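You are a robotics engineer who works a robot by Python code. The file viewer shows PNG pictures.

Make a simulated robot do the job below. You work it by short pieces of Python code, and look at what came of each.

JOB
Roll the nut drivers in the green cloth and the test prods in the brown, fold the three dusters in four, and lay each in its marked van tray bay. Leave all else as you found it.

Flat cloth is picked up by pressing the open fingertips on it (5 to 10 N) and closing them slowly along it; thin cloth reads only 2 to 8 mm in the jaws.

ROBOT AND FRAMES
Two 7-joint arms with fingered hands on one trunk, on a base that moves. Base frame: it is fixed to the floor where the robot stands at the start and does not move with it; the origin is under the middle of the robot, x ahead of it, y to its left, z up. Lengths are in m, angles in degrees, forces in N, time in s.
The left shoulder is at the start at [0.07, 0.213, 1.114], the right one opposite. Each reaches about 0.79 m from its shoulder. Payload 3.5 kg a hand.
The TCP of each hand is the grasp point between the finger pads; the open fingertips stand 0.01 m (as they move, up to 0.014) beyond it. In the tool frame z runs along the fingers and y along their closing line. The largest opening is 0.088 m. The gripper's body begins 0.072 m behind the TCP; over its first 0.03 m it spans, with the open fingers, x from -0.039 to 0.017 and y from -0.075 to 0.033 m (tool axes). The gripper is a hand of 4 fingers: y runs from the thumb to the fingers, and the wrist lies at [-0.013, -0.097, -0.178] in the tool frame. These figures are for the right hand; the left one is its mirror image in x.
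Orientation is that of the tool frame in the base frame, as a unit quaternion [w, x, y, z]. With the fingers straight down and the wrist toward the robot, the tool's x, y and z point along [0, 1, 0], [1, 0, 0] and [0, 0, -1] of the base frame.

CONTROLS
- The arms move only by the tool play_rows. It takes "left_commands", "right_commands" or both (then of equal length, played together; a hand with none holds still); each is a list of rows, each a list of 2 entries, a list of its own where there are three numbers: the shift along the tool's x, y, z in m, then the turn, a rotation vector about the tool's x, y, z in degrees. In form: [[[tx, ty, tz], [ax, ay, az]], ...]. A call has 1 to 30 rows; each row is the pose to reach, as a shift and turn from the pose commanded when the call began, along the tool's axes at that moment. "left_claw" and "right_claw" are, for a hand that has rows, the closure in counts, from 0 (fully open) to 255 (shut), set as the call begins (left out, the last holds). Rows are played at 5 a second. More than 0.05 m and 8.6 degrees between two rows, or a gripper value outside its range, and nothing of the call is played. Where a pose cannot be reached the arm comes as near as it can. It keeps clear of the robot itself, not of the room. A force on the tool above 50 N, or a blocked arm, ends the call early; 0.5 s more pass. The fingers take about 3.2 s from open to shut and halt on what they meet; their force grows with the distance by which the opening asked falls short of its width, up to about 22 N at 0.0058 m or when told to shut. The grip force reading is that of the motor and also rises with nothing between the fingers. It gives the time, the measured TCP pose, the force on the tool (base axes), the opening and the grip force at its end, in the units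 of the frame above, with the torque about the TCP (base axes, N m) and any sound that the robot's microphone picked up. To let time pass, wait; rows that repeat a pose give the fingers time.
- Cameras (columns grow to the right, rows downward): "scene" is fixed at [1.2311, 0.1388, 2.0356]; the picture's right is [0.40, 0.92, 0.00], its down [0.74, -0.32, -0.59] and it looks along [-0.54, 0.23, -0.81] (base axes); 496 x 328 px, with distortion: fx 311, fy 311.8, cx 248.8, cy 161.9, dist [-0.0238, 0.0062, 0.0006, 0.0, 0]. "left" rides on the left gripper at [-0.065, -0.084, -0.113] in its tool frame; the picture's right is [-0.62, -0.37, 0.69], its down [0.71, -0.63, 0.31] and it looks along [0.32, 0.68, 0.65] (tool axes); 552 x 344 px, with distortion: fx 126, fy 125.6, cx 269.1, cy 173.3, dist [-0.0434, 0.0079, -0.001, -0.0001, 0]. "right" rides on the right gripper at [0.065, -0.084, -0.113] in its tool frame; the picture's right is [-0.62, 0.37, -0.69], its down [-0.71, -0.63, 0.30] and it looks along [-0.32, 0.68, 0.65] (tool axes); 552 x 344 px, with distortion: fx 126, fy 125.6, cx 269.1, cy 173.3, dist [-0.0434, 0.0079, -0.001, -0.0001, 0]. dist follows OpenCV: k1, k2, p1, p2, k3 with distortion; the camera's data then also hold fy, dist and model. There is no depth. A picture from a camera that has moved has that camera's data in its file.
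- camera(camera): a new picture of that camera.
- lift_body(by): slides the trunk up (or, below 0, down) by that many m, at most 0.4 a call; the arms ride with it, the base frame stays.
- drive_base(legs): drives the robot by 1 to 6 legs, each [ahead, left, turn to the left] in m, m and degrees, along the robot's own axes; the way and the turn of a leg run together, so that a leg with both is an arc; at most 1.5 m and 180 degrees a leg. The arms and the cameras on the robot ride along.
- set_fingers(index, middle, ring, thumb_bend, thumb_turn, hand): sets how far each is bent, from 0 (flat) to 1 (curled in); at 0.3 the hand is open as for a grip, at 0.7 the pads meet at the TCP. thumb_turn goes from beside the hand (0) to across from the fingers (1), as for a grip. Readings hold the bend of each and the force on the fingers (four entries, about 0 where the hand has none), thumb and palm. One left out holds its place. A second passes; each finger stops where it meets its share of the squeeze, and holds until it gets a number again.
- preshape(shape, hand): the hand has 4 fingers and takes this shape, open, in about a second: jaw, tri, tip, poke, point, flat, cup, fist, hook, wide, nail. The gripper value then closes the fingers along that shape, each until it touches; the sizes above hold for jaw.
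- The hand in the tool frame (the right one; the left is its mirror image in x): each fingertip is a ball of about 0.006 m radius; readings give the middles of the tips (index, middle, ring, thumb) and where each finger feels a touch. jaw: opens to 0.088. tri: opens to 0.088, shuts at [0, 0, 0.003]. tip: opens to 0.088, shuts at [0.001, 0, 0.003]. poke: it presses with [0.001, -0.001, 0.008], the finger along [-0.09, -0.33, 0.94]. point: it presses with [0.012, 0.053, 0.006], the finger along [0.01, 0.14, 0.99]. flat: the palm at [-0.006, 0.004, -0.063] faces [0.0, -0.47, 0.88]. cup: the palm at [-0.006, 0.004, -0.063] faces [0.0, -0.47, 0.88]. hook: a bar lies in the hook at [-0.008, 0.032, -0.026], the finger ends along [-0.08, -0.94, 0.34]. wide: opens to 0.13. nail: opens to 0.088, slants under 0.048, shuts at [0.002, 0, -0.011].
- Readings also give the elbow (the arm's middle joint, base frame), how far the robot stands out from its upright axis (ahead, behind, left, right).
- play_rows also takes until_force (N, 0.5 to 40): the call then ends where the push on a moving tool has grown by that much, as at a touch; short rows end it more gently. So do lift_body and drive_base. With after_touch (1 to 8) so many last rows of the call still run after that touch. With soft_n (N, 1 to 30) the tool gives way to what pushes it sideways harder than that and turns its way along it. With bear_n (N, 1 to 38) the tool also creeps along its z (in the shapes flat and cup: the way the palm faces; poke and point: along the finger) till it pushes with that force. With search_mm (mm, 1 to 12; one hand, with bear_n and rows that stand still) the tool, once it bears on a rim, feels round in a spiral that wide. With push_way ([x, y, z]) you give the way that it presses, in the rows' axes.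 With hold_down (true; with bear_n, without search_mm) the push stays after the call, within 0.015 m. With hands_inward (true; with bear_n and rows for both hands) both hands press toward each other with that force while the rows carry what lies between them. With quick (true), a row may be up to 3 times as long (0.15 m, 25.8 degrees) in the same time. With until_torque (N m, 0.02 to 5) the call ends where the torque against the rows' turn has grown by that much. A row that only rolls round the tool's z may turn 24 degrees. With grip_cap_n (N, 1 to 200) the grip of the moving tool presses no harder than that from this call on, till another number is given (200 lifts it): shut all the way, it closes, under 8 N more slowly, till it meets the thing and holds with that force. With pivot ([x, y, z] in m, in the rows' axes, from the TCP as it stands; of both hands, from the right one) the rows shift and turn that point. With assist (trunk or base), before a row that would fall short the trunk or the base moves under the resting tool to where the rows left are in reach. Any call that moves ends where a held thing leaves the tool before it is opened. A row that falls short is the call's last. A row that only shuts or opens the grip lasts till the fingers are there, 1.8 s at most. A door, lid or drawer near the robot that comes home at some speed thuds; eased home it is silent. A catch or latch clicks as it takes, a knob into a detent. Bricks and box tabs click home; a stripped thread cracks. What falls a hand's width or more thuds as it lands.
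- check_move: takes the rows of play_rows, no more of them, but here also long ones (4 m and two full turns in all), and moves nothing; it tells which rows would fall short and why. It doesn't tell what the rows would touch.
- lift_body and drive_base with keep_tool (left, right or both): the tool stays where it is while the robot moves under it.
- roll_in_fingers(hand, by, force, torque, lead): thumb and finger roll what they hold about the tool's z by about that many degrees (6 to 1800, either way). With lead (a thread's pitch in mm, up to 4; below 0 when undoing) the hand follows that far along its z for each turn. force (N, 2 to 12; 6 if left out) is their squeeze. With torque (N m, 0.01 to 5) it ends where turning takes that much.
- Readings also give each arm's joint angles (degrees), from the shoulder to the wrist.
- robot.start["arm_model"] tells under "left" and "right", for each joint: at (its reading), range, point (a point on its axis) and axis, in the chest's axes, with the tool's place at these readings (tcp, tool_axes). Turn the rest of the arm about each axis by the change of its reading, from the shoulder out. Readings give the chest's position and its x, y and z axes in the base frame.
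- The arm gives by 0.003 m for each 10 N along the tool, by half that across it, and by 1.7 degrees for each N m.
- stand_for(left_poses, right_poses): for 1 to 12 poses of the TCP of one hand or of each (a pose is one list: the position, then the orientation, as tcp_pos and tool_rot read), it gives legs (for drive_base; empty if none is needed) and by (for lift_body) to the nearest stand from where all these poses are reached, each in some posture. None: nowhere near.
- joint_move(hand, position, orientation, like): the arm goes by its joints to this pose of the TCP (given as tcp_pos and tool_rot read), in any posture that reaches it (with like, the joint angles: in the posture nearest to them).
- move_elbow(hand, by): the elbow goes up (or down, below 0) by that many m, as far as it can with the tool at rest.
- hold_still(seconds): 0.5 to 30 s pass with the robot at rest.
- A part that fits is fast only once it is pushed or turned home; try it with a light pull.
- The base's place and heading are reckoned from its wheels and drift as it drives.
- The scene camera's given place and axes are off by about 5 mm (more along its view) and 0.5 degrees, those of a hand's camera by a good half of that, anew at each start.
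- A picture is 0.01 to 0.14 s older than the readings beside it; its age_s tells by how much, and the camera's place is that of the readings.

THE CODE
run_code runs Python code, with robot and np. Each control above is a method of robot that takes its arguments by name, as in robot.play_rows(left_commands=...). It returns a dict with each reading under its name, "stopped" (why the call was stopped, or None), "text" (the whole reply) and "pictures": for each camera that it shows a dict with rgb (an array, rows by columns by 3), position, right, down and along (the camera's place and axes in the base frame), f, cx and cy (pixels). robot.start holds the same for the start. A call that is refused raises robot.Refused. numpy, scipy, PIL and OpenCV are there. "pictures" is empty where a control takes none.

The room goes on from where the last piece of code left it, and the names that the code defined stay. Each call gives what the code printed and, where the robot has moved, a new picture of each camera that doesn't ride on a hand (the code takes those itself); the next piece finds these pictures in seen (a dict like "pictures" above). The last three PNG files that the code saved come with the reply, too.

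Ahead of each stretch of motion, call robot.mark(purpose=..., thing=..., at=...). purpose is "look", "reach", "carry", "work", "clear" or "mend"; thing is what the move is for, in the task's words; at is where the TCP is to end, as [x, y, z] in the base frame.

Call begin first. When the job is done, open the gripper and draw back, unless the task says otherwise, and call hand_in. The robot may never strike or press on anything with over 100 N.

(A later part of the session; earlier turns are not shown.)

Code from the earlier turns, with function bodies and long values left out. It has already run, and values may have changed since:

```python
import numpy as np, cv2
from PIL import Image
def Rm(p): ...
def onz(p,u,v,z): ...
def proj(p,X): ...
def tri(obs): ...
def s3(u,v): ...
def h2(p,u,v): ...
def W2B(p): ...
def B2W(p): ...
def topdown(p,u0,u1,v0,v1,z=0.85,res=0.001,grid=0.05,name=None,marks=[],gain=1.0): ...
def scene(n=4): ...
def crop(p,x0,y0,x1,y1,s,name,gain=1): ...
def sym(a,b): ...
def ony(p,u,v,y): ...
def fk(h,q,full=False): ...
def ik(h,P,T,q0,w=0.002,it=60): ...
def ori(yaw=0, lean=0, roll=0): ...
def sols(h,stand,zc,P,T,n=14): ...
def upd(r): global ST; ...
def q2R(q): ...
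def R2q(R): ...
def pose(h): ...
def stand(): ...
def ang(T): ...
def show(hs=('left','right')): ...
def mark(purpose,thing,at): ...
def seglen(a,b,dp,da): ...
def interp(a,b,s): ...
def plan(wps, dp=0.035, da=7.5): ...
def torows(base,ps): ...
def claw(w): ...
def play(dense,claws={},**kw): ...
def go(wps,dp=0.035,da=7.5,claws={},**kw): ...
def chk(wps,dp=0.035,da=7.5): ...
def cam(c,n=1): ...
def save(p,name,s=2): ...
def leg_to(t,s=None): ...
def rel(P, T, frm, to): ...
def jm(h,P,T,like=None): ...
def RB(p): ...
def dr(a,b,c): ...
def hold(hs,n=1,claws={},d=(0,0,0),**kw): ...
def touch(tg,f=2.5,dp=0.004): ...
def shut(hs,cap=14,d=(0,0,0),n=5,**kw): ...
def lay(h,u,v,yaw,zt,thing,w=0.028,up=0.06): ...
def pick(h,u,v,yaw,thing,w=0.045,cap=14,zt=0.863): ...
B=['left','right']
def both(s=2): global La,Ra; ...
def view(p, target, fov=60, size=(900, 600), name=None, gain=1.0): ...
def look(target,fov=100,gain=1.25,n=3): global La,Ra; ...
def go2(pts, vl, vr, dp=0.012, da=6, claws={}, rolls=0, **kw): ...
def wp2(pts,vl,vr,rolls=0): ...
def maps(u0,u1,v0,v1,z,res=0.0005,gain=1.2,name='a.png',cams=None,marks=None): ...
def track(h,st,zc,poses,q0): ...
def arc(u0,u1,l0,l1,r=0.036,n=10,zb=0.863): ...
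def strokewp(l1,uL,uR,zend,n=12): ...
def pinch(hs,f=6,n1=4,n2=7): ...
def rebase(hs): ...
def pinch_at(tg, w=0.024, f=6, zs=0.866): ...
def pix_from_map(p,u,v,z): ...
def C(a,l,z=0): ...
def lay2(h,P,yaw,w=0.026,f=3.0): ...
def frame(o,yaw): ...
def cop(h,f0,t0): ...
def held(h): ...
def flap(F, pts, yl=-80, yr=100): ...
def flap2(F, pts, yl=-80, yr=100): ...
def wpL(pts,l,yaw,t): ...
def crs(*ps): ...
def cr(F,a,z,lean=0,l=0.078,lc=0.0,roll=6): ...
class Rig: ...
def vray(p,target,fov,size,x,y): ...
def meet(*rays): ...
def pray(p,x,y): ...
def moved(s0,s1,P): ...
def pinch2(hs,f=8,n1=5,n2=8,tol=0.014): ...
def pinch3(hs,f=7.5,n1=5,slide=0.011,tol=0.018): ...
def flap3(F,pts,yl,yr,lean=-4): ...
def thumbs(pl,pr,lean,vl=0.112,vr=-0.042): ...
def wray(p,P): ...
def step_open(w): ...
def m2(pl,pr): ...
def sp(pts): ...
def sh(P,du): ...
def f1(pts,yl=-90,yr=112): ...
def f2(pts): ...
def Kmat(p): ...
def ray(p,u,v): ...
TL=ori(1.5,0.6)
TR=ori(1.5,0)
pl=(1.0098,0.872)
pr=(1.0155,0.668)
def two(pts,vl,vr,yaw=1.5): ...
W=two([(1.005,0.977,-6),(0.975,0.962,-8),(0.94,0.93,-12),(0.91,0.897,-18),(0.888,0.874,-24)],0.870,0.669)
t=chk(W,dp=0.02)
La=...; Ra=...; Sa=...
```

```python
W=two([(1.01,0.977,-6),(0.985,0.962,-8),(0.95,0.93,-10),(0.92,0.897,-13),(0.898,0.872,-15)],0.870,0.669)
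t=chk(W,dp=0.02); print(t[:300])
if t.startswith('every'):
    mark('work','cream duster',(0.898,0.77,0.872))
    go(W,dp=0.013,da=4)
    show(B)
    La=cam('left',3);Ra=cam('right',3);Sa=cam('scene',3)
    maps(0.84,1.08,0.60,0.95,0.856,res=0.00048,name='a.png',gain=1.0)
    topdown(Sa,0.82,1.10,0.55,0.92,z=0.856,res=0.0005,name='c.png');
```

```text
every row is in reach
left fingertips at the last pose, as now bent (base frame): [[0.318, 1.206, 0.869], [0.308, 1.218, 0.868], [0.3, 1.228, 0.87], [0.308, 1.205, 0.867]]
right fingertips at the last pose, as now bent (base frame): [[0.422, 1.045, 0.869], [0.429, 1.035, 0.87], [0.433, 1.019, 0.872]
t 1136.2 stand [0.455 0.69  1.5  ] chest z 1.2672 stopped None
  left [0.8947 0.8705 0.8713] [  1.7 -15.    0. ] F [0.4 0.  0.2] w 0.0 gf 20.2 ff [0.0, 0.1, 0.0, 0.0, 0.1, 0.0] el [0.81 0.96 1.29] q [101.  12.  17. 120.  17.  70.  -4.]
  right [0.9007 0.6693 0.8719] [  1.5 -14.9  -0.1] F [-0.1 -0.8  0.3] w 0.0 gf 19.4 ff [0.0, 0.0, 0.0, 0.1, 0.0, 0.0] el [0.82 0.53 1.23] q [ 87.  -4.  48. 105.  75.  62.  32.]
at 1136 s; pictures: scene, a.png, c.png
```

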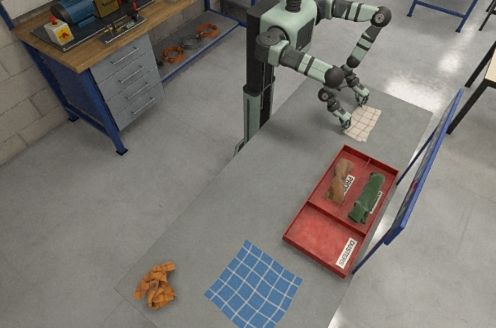

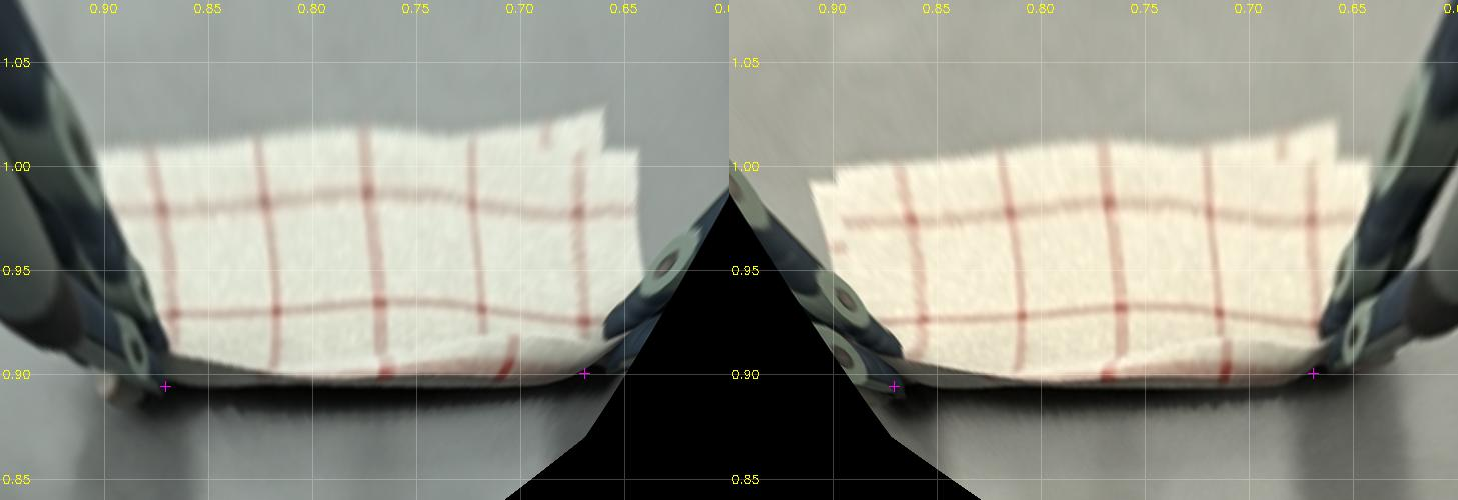

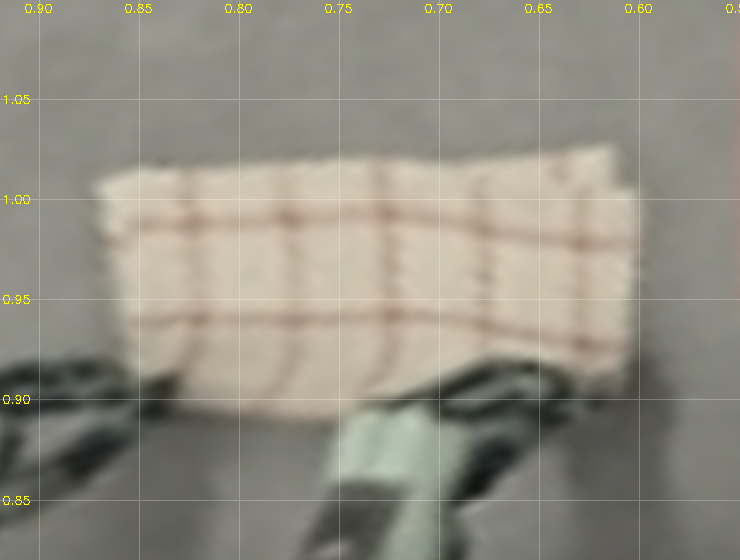

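```python
mark('clear','cream duster',(0.9,0.77,0.91))
go(two([(0.893,0.867,-15)],0.870,0.669),dp=0.006,until_force=3)
hold(B,3,{h:claw(0.026) for h in B},d=(-0.002,0,0))
mark('reach','cream duster',(0.945,0.775,0.90))
W={'left':[((0.892,0.87,0.90),ori(0,-10)),((0.92,0.83,0.925),ori(-45,-3)),((0.94,0.78,0.91),ori(-88,0.5))],
   'right':[((0.898,0.668,0.90),ori(2,-10)),((0.90,0.62,0.935),ori(25,-4)),((0.90,0.57,0.95),ori(50,0))]}
t=chk(W,dp=0.02); print(t[:300])
if t.startswith('every'):
    go(W,dp=[0.015,0.025,0.025],da=8,claws={'left':claw(0.03)})
    show(B)
    La=cam('left',3);Ra=cam('right',3);Sa=cam('scene',3)
    maps(0.84,1.08,0.60,0.95,0.856,res=0.00048,name='a.png',gain=1.0)
    Image.fromarray(np.concatenate([view(La,(0.95,0.80,0.86),100,(750,600),None,1.0),view(Ra,(0.95,0.73,0.86),60,(750,600),None,1.0)],1)).save('b.png')
```

```text
every row is in reach
left fingertips at the last pose, as now bent (base frame): [[0.405, 1.137, 0.907], [0.416, 1.144, 0.907], [0.428, 1.152, 0.91], [0.387, 1.172, 0.908]]
right fingertips at the last pose, as now bent (base frame): [[0.471, 0.974, 0.946], [0.484, 0.972, 0.946], [0.498, 0.97, 0.95
t 1142.5 stand [0.455 0.69  1.5  ] chest z 1.2672 stopped None
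  left [0.9409 0.7797 0.9099] [-87.7   0.5   0.2] F [0.4 0.  0.3] w 0.03 gf 0.0 ff [0.0, 0.1, 0.1, 0.0, 0.0, 0.1] el [0.81 0.9  1.33] q [108.  -2.  -5.  84. -44. -17. -73.]
  right [0.8993 0.5689 0.9499] [50.2  0.   0. ] F [ 0.5 -0.7  0.1] w 0.0257 gf 0.1 ff [0.0, 0.0, 0.1, 0.0, 0.0, 0.0] el [0.77 0.34 1.38] q [121.  30.  20. 120.  -2.  13. -69.]
at 1143 s; pictures: scene, a.png, b.png
```

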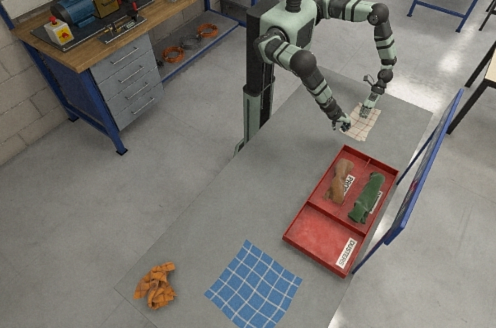

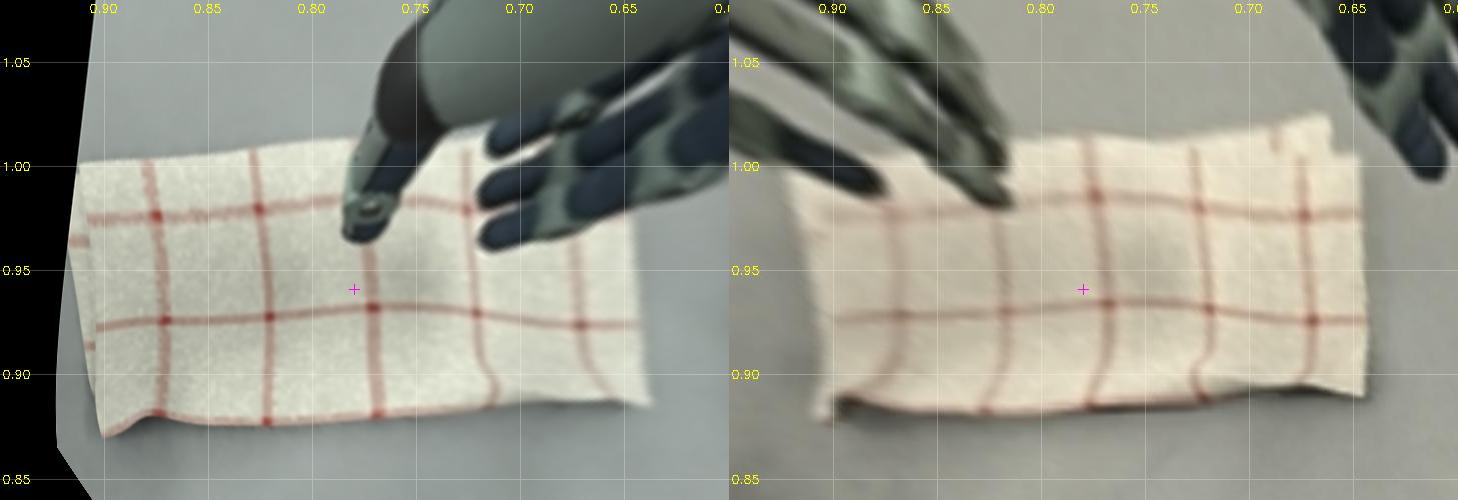

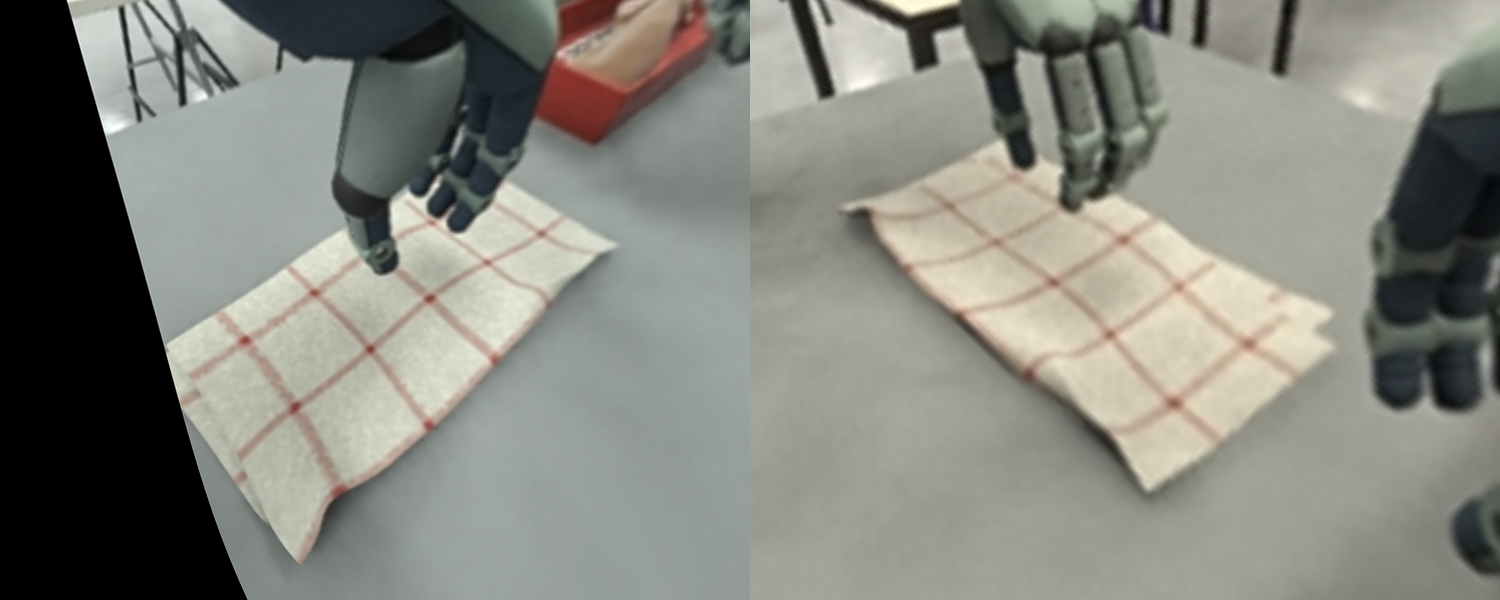

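```python
TL=ori(-86.5,0.3)
go({'left':[((0.944,0.777,0.88),TL),((0.944,0.777,0.866),TL)]},dp=[0.015,0.012],claws={'left':claw(0.036)})
g=pinch3(['left'],f=8.5,slide=0); show(['left'])
mark('work','cream duster',(0.944,0.777,0.99))
go({'left':[((0.944,0.777,0.90),TL)]},dp=0.008)
show(['left']); print(held('left'))
La=cam('left',3);Ra=cam('right',3)
maps(0.84,1.08,0.60,0.95,0.856,res=0.00048,name='a.png',gain=1.0)
Image.fromarray(np.concatenate([view(La,(0.94,0.80,0.87),100,(750,600),None,1.0),view(Ra,(0.94,0.76,0.87),55,(750,600),None,1.0)],1)).save('b.png')
```

```text
cop {'left': (array([-1. , -0.6, -8.9]), array([0.0035, 0.0009]))}
gap {'left': 0.0131}
t 1149.4 stand [0.455 0.69  1.5  ] chest z 1.267 stopped None
  left [0.9455 0.7774 0.8626] [-86.6   0.3   0.3] F [1.5 1.4 8.4] w 0.0 gf 20.3 ff [0.0, 0.0, 0.0, 0.0, 0.0, 0.0] el [0.81 0.91 1.29] q [ 99.  -1.  -4.  76. -42. -16. -73.]
t 1150.8 stand [0.455 0.69  1.5  ] chest z 1.2671 stopped None
  left [0.9422 0.7769 0.8965] [-86.6   0.3  -0.2] F [ 0.3 -0.2  0. ] w 0.0 gf 20.0 ff [0.0, 0.1, 0.0, 0.1, 0.0, 0.0] el [0.81 0.9  1.32] q [106.  -2.  -4.  82. -43. -16. -72.]
0.0117
at 1151 s; pictures: scene, a.png, b.png
```

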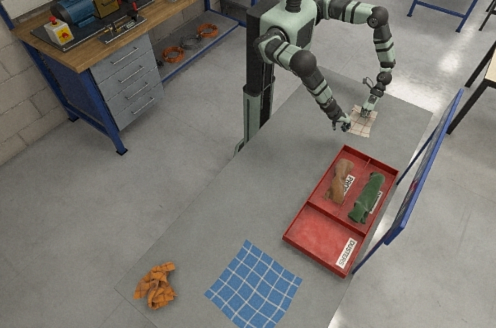

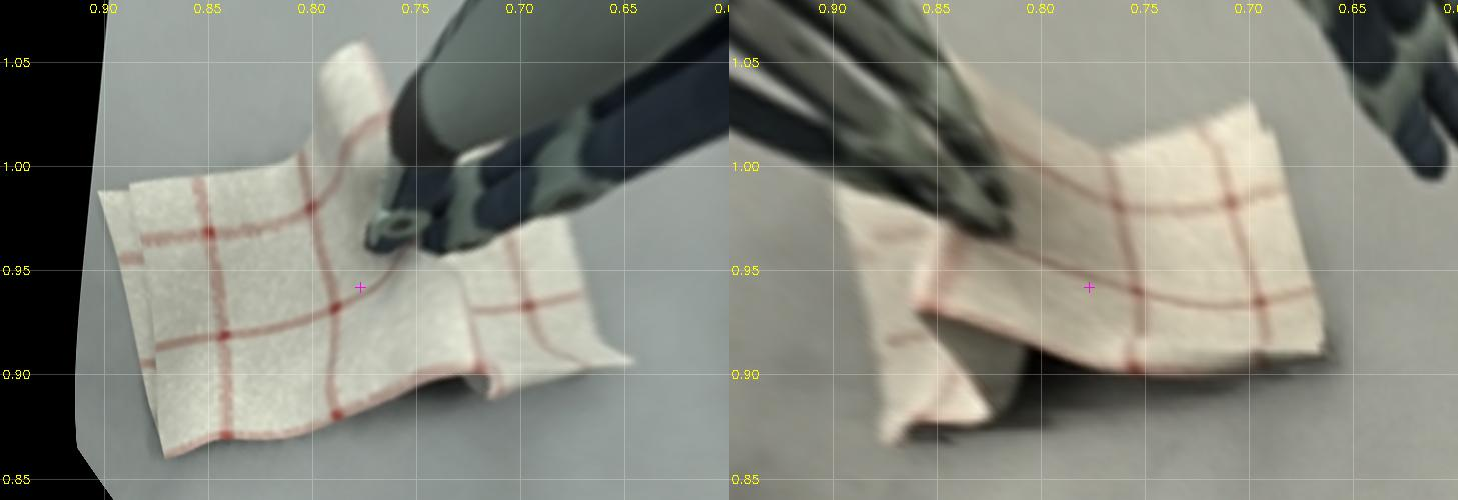

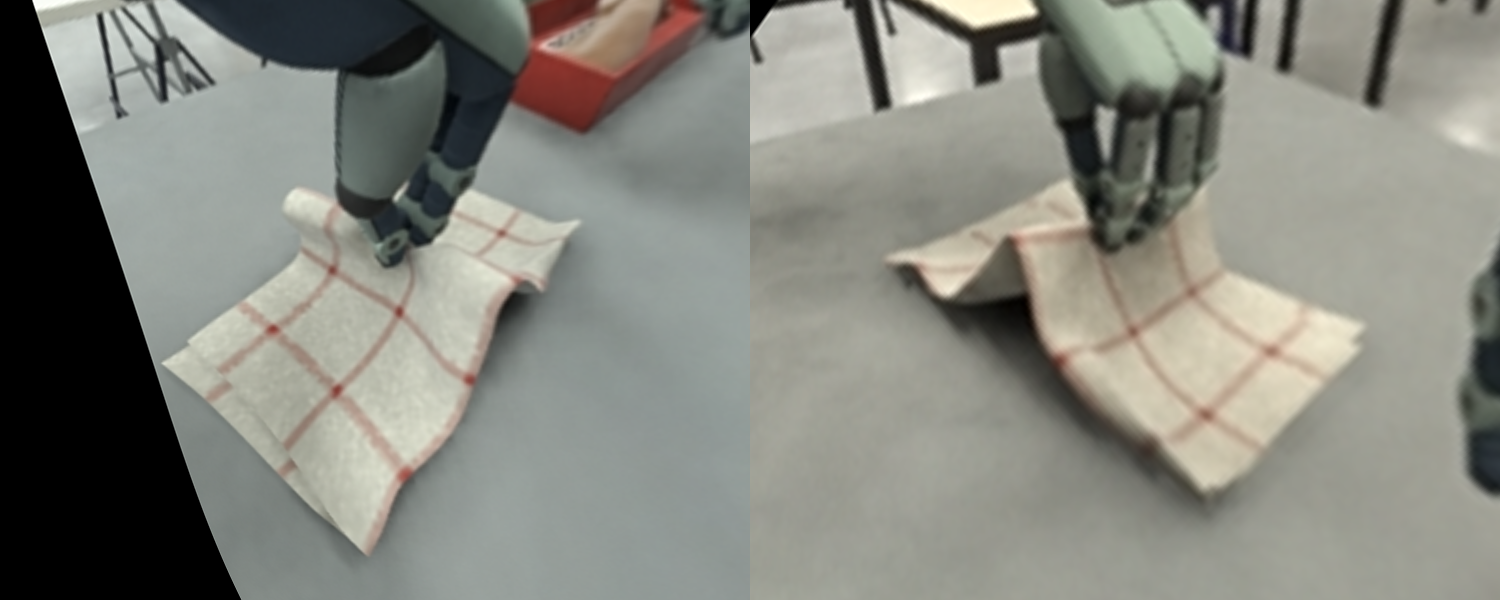

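```python
W={'left':[((0.944,0.777,0.96),TL),((0.944,0.777,1.005),ori(-80,0))]}
t=chk(W,dp=0.02); print(t[:100])
go(W,dp=0.014)
show(['left']); print(held('left'))
La=cam('left',2);Ra=cam('right',2);Sa=cam('scene',3)
Image.fromarray(np.concatenate([view(La,(0.945,0.78,0.93),75,(750,700),None,1.0),view(Ra,(0.945,0.777,0.93),55,(750,700),None,1.0)],1)).save('b.png')
crop(Sa,330,70,410,150,11,'c.png',1.0)
```

```text
every row is in reach
left fingertips at the last pose, as now bent (base frame): [[0.4, 1.151, 1.00
t 1153.4 stand [0.455 0.69  1.5  ] chest z 1.2671 stopped None
  left [0.9444 0.7766 1.0049] [-79.8   0.2  -0.3] F [0.2 0.2 0. ] w 0.0 gf 20.0 ff [0.0, 0.0, 0.1, 0.1, 0.1, 0.0] el [0.78 0.9  1.41] q [125.  -2.  -4.  95. -43. -17. -64.]
0.0117
at 1155 s; pictures: scene, b.png, c.png
```

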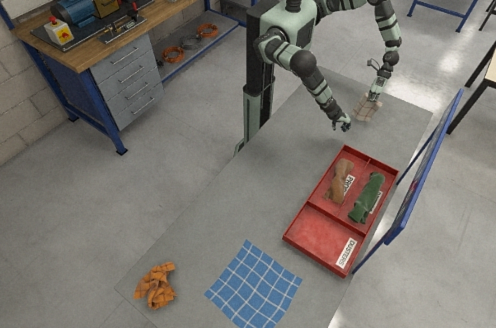

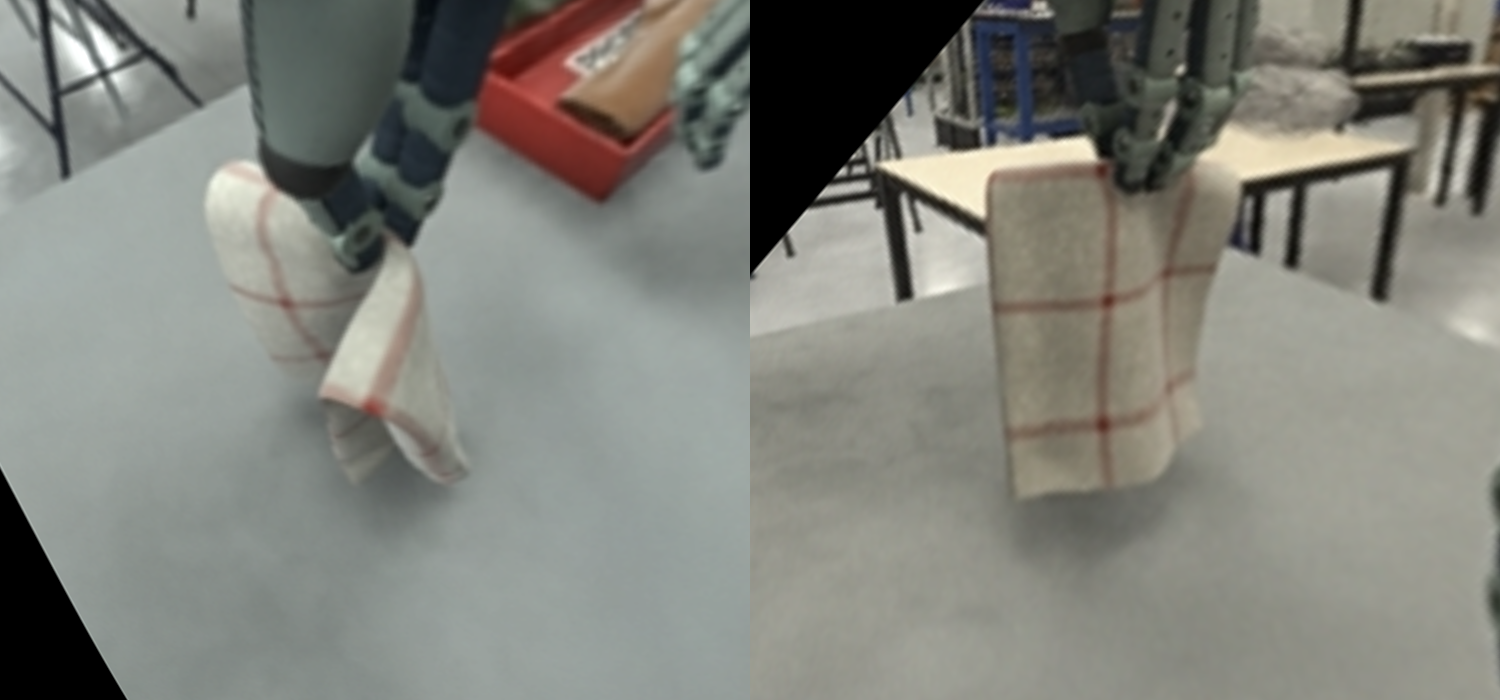

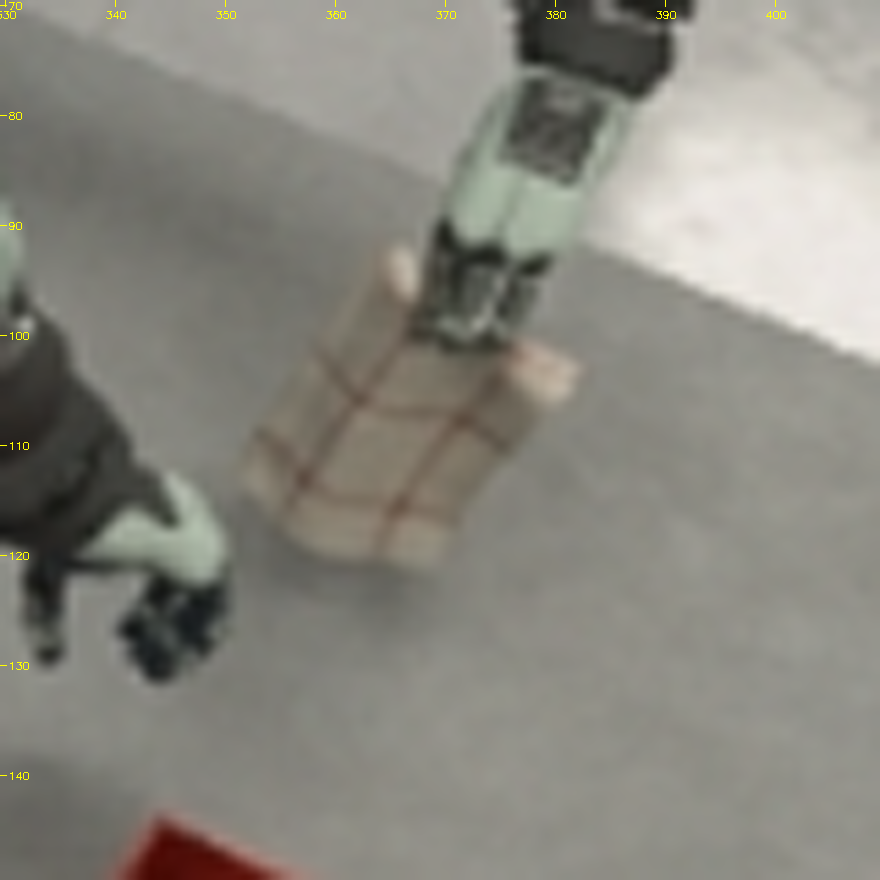

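```python
import time, inspect
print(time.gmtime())
show(B); print(stand())
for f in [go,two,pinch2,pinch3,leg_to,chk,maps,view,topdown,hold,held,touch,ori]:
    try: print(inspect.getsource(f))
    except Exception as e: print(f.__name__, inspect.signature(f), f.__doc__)
p=cam('scene','s.png')
```

```text
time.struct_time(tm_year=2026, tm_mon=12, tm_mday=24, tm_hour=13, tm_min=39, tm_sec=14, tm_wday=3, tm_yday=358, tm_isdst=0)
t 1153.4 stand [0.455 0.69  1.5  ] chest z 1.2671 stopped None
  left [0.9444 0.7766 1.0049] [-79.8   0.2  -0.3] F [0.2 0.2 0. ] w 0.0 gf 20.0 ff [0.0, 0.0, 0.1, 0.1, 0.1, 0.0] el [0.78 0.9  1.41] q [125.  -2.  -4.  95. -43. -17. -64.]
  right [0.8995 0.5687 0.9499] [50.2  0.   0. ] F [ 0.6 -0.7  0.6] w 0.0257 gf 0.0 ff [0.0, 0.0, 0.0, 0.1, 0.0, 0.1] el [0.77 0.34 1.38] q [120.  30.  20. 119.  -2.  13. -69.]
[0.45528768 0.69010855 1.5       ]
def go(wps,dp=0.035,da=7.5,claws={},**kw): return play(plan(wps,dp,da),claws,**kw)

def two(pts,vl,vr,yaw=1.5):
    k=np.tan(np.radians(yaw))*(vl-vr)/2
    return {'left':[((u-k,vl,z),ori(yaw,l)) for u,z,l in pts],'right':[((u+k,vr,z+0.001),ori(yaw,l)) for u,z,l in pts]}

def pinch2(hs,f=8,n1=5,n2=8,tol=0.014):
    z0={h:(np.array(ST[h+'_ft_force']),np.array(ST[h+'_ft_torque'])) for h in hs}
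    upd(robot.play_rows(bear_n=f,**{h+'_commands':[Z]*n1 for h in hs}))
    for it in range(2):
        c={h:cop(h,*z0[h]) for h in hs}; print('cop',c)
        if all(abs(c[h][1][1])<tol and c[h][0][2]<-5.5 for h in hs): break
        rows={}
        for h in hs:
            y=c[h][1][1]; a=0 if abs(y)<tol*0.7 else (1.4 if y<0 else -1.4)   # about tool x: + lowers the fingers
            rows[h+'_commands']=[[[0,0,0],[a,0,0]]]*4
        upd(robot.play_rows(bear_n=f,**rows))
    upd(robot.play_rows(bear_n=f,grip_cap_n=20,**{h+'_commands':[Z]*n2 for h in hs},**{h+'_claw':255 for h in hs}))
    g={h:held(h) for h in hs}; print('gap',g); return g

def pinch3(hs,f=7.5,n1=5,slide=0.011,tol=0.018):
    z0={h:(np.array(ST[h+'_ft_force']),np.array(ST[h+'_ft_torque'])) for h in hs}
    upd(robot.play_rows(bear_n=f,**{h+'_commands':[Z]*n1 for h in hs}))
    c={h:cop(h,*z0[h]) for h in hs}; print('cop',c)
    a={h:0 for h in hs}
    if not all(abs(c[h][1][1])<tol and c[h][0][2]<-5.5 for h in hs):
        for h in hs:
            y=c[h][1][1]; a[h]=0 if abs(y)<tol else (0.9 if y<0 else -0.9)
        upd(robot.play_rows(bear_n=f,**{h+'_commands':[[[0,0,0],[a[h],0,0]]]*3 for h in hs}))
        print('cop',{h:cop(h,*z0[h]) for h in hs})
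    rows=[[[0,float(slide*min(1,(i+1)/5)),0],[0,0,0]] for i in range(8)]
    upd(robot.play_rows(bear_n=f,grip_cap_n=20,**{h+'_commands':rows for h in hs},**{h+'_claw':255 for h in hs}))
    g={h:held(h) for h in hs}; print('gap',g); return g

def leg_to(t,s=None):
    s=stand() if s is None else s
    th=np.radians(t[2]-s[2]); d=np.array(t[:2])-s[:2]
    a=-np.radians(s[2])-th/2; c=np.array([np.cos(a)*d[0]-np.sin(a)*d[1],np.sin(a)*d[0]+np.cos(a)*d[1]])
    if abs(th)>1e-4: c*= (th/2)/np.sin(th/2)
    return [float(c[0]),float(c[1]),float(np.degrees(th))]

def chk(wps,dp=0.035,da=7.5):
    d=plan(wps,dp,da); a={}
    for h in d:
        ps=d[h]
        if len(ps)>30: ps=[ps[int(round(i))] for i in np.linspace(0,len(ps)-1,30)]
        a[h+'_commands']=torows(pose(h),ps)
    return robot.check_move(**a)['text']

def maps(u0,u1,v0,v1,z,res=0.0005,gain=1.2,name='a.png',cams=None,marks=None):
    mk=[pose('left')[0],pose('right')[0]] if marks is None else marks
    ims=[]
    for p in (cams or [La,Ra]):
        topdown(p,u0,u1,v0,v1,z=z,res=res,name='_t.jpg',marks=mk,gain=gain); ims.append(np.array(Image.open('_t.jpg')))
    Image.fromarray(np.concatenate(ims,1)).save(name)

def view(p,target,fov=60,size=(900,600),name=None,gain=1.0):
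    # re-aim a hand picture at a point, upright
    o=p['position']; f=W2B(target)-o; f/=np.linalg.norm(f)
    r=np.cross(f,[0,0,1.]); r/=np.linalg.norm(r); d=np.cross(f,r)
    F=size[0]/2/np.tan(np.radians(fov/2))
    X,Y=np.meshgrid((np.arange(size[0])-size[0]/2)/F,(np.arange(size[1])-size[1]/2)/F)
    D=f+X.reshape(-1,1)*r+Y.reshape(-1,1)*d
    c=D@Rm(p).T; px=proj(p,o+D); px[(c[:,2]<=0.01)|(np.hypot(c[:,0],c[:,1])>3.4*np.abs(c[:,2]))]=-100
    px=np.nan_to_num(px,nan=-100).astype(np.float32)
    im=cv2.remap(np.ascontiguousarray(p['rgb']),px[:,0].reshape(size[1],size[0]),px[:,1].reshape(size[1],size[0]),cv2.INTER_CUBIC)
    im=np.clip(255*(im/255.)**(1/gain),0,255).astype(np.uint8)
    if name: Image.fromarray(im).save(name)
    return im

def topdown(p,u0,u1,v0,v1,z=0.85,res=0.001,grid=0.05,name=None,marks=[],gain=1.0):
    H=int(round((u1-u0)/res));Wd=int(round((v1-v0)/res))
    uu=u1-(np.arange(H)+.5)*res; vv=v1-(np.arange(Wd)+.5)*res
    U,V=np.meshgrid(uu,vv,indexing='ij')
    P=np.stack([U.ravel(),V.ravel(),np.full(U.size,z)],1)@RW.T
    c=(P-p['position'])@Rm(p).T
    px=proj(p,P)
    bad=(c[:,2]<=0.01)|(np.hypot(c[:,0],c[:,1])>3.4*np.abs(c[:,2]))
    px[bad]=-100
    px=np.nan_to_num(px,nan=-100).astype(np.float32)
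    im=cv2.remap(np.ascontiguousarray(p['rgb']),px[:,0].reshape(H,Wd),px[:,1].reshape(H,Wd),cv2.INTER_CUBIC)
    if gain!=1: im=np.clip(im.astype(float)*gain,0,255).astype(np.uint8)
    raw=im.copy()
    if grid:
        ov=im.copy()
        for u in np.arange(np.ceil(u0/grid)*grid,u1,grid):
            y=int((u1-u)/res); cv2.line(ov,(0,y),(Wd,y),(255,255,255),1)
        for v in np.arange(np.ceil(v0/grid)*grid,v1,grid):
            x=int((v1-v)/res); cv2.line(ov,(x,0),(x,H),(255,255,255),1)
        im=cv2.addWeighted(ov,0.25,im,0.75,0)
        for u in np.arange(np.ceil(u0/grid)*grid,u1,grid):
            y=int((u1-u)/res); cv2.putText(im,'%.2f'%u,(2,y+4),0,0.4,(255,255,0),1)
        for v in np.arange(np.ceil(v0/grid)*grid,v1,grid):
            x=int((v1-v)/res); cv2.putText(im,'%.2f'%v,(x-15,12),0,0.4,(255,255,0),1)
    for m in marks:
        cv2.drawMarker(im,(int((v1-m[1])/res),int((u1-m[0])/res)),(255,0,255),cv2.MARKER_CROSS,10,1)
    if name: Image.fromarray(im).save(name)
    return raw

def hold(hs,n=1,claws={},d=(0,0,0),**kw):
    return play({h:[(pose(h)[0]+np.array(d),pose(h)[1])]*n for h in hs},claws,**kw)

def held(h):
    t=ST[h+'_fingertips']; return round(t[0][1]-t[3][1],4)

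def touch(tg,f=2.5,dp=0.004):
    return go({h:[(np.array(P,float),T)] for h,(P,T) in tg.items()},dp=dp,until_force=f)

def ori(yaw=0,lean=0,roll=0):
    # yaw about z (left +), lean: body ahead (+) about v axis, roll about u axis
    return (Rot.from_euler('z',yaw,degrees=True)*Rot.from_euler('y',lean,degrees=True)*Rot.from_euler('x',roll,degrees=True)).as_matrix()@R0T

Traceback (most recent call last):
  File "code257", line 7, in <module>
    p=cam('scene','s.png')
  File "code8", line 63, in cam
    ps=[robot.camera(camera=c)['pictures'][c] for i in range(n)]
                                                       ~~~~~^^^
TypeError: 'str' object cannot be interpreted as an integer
at 1155 s; pictures: none, as the robot has not moved
```

```python
Sa=cam('scene',6); La=cam('left',4); Ra=cam('right',4)
topdown(Sa,0.5,1.3,-0.62,1.05,z=0.86,res=0.0013,name='a.png',gain=1.2)
view(Ra,pose('left')[0]-[0,0,0.06],fov=60,name='b.png',gain=1.3)
crop(Sa,100,60,400,260,3,'c.png',1.2)
```

```text
at 1155 s; pictures: a.png, b.png, c.png
```

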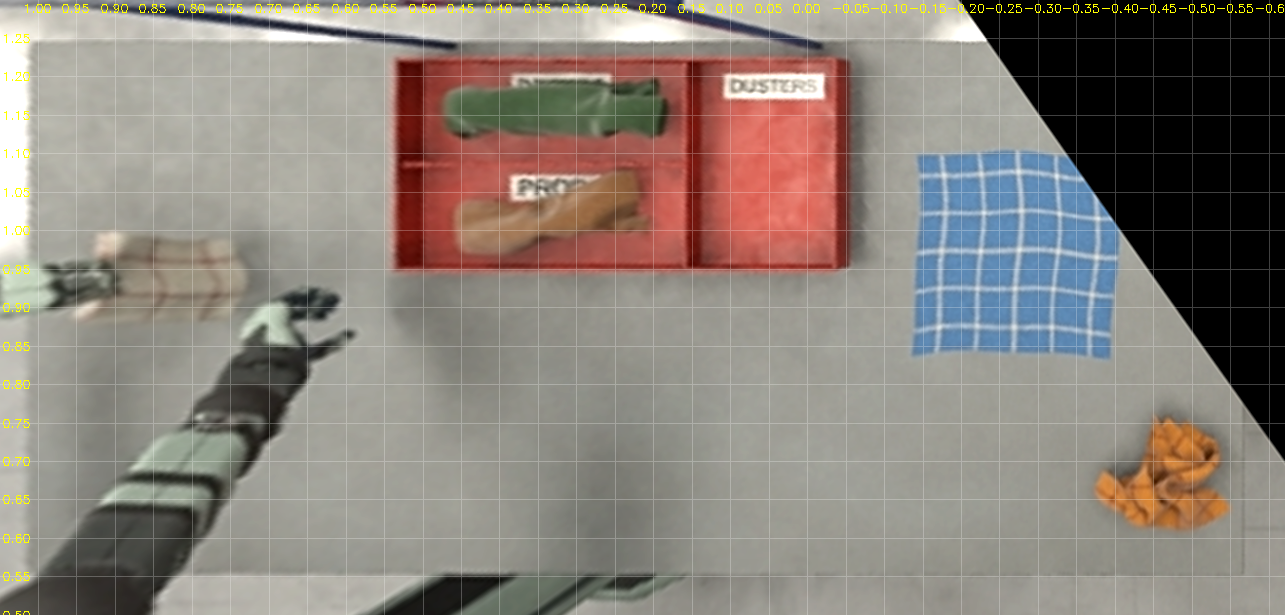

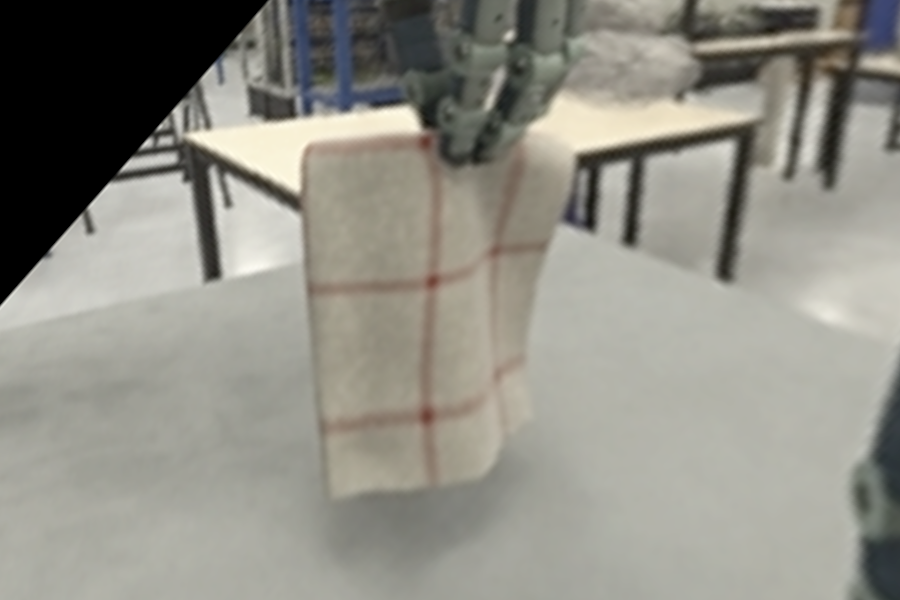

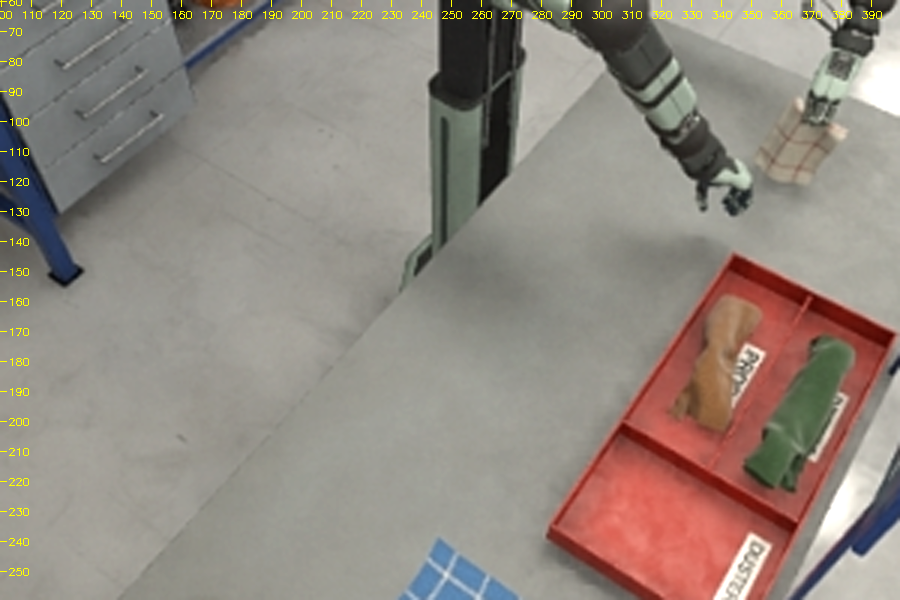

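```python
w={'left':[((0.97,0.80,1.045),ori(-50,0)),((1.04,0.875,1.075),ori(1.5,-10))],'right':[((0.88,0.50,1.0),ori(25,0)),((0.88,0.45,1.02),ori(1.5,0))]}
print(chk(w))
```

```text
every row is in reach
left fingertips at the last pose, as now bent (base frame): [[0.437, 1.285, 1.072], [0.43, 1.296, 1.071], [0.42, 1.308, 1.073], [0.425, 1.283, 1.07]]
right fingertips at the last pose, as now bent (base frame): [[0.531, 0.857, 1.016], [0.538, 0.845, 1.016], [0.547, 0.834, 1.02], [0.501, 0.832, 1.018]]
at 1155 s; pictures: scene
```

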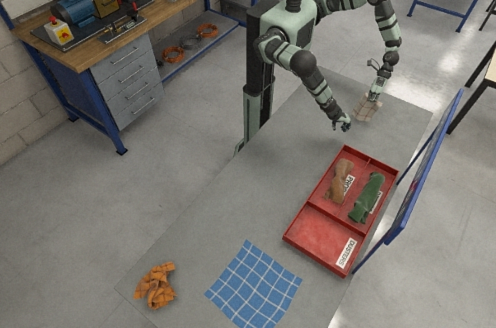

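```python
mark('carry','cream duster',(1.10,0.085,1.075))
go(w,dp=0.02,da=6); show(B); print(held('left'))
upd(robot.drive_base(legs=[leg_to((0.515,-0.10,1.5))])); show(B); print(held('left'))
Sa=cam('scene',6); La=cam('left',4); Ra=cam('right',4)
maps(0.85,1.35,-0.2,0.3,0.895,res=0.0008,name='a.png')
topdown(Sa,0.5,1.3,-0.62,0.6,z=0.895,res=0.0013,name='b.png',gain=1.2)
view(Ra,pose('left')[0]-[0,0,0.1],fov=70,name='c.png',gain=1.3)
```

```text
t 1159.2 stand [0.455 0.69  1.5  ] chest z 1.2668 stopped None
  left [1.0403 0.8754 1.0746] [  1.4 -10.4  -0.2] F [ 0.2  0.2 -0.1] w 0.0 gf 19.7 ff [0.0, 0.0, 0.0, 0.1, 0.0, 0.1] el [0.73 0.88 1.47] q [139.  -6.   0. 108.   0.  16.   6.]
  right [0.8799 0.4508 1.0199] [ 1.5 -0.1  0.2] F [ 0.5 -0.7  0.6] w 0.0254 gf 0.1 ff [0.1, 0.0, 0.0, 0.0, 0.1, 0.1] el [0.69 0.32 1.45] q [145.  34.   9. 138.  21.  30. -20.]
0.0112
t 1164.2 stand [ 0.507 -0.091  2.2  ] chest z 1.2668 stopped None
  left [1.0904 0.1026 1.0754] [  2.3 -10.4  -0.2] F [ 0.4 -0.  -0.3] w 0.0 gf 20.4 ff [0.0, 0.0, 0.0, 0.1, 0.0, 0.0] el [0.78 0.1  1.47] q [139.  -6.   0. 108.   0.  16.   6.]
  right [ 0.9371 -0.3245  1.0199] [ 2.4 -0.1  0.2] F [ 0.5 -0.7  0.5] w 0.0254 gf 0.1 ff [0.1, 0.1, 0.0, 0.1, 0.0, 0.0] el [ 0.75 -0.46  1.45] q [145.  34.   9. 138.  21.  30. -20.]
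0.0112
at 1165 s; pictures: scene, a.png, b.png, c.png
```

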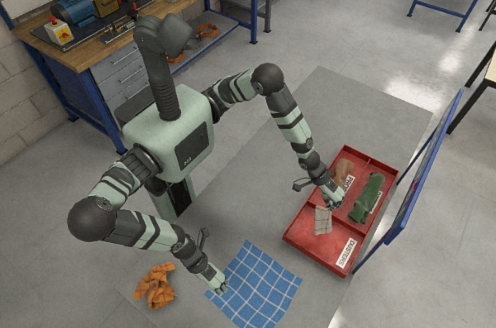

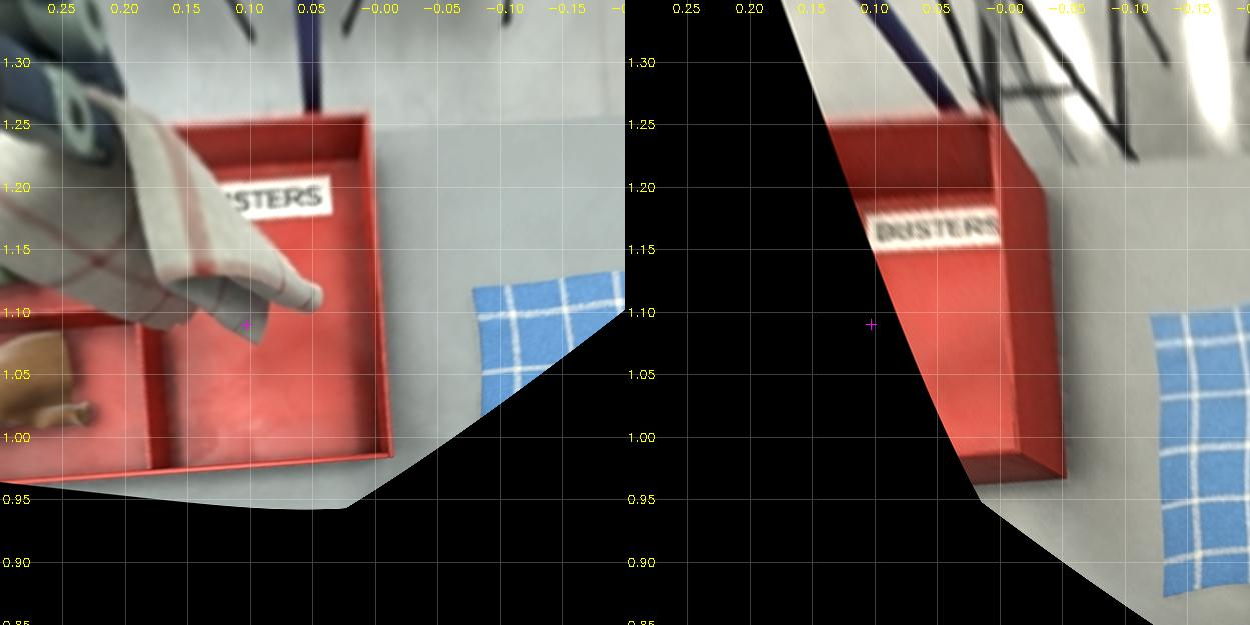

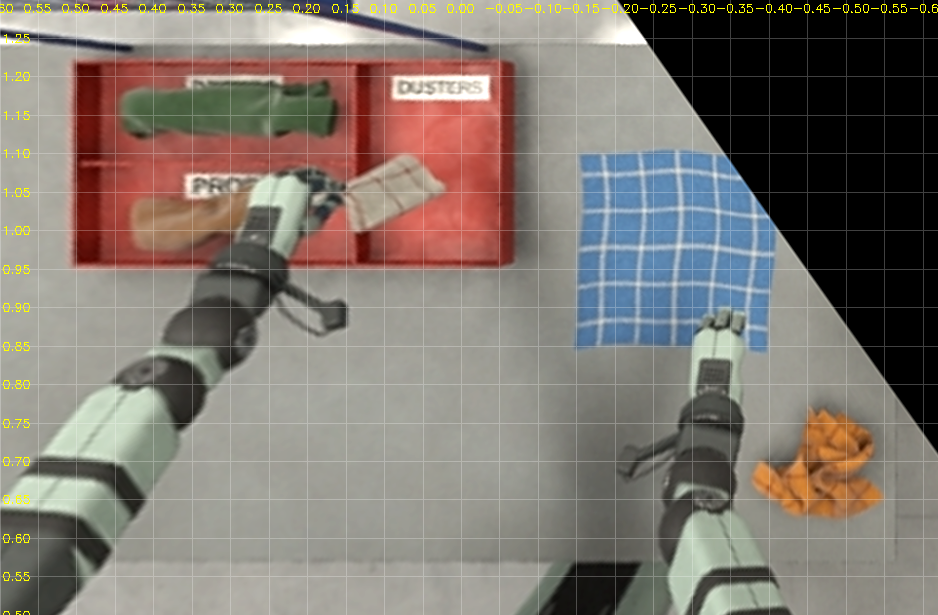

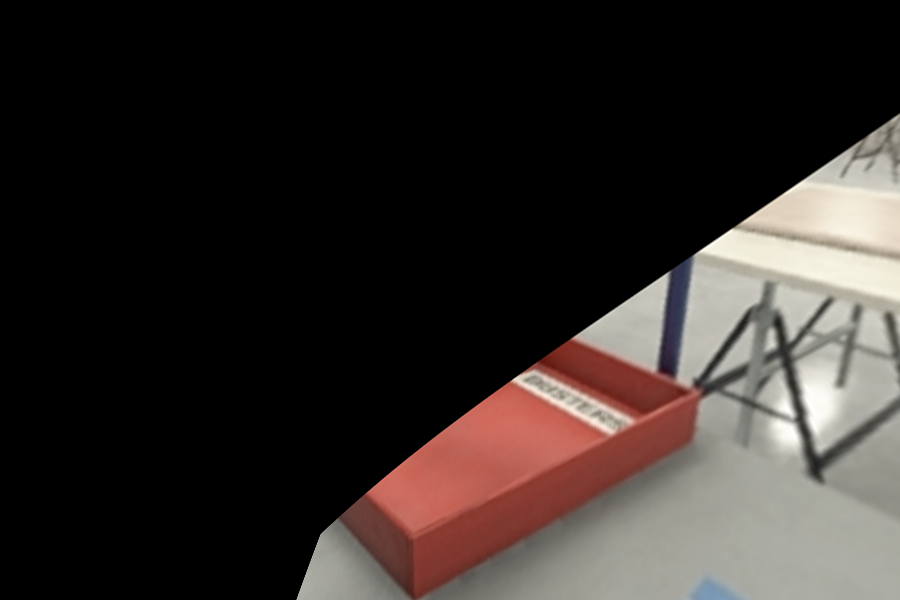

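```python
view(La,pose('left')[0]-[0,0,0.07],fov=80,name='a.png',gain=1.3)
crop(Sa,290,170,370,260,9,'b.png',1.2)
print(B2W(La['position']))
```

```text
[0.99048216 0.03373549 1.1718    ]
at 1165 s; pictures: a.png, b.png
```

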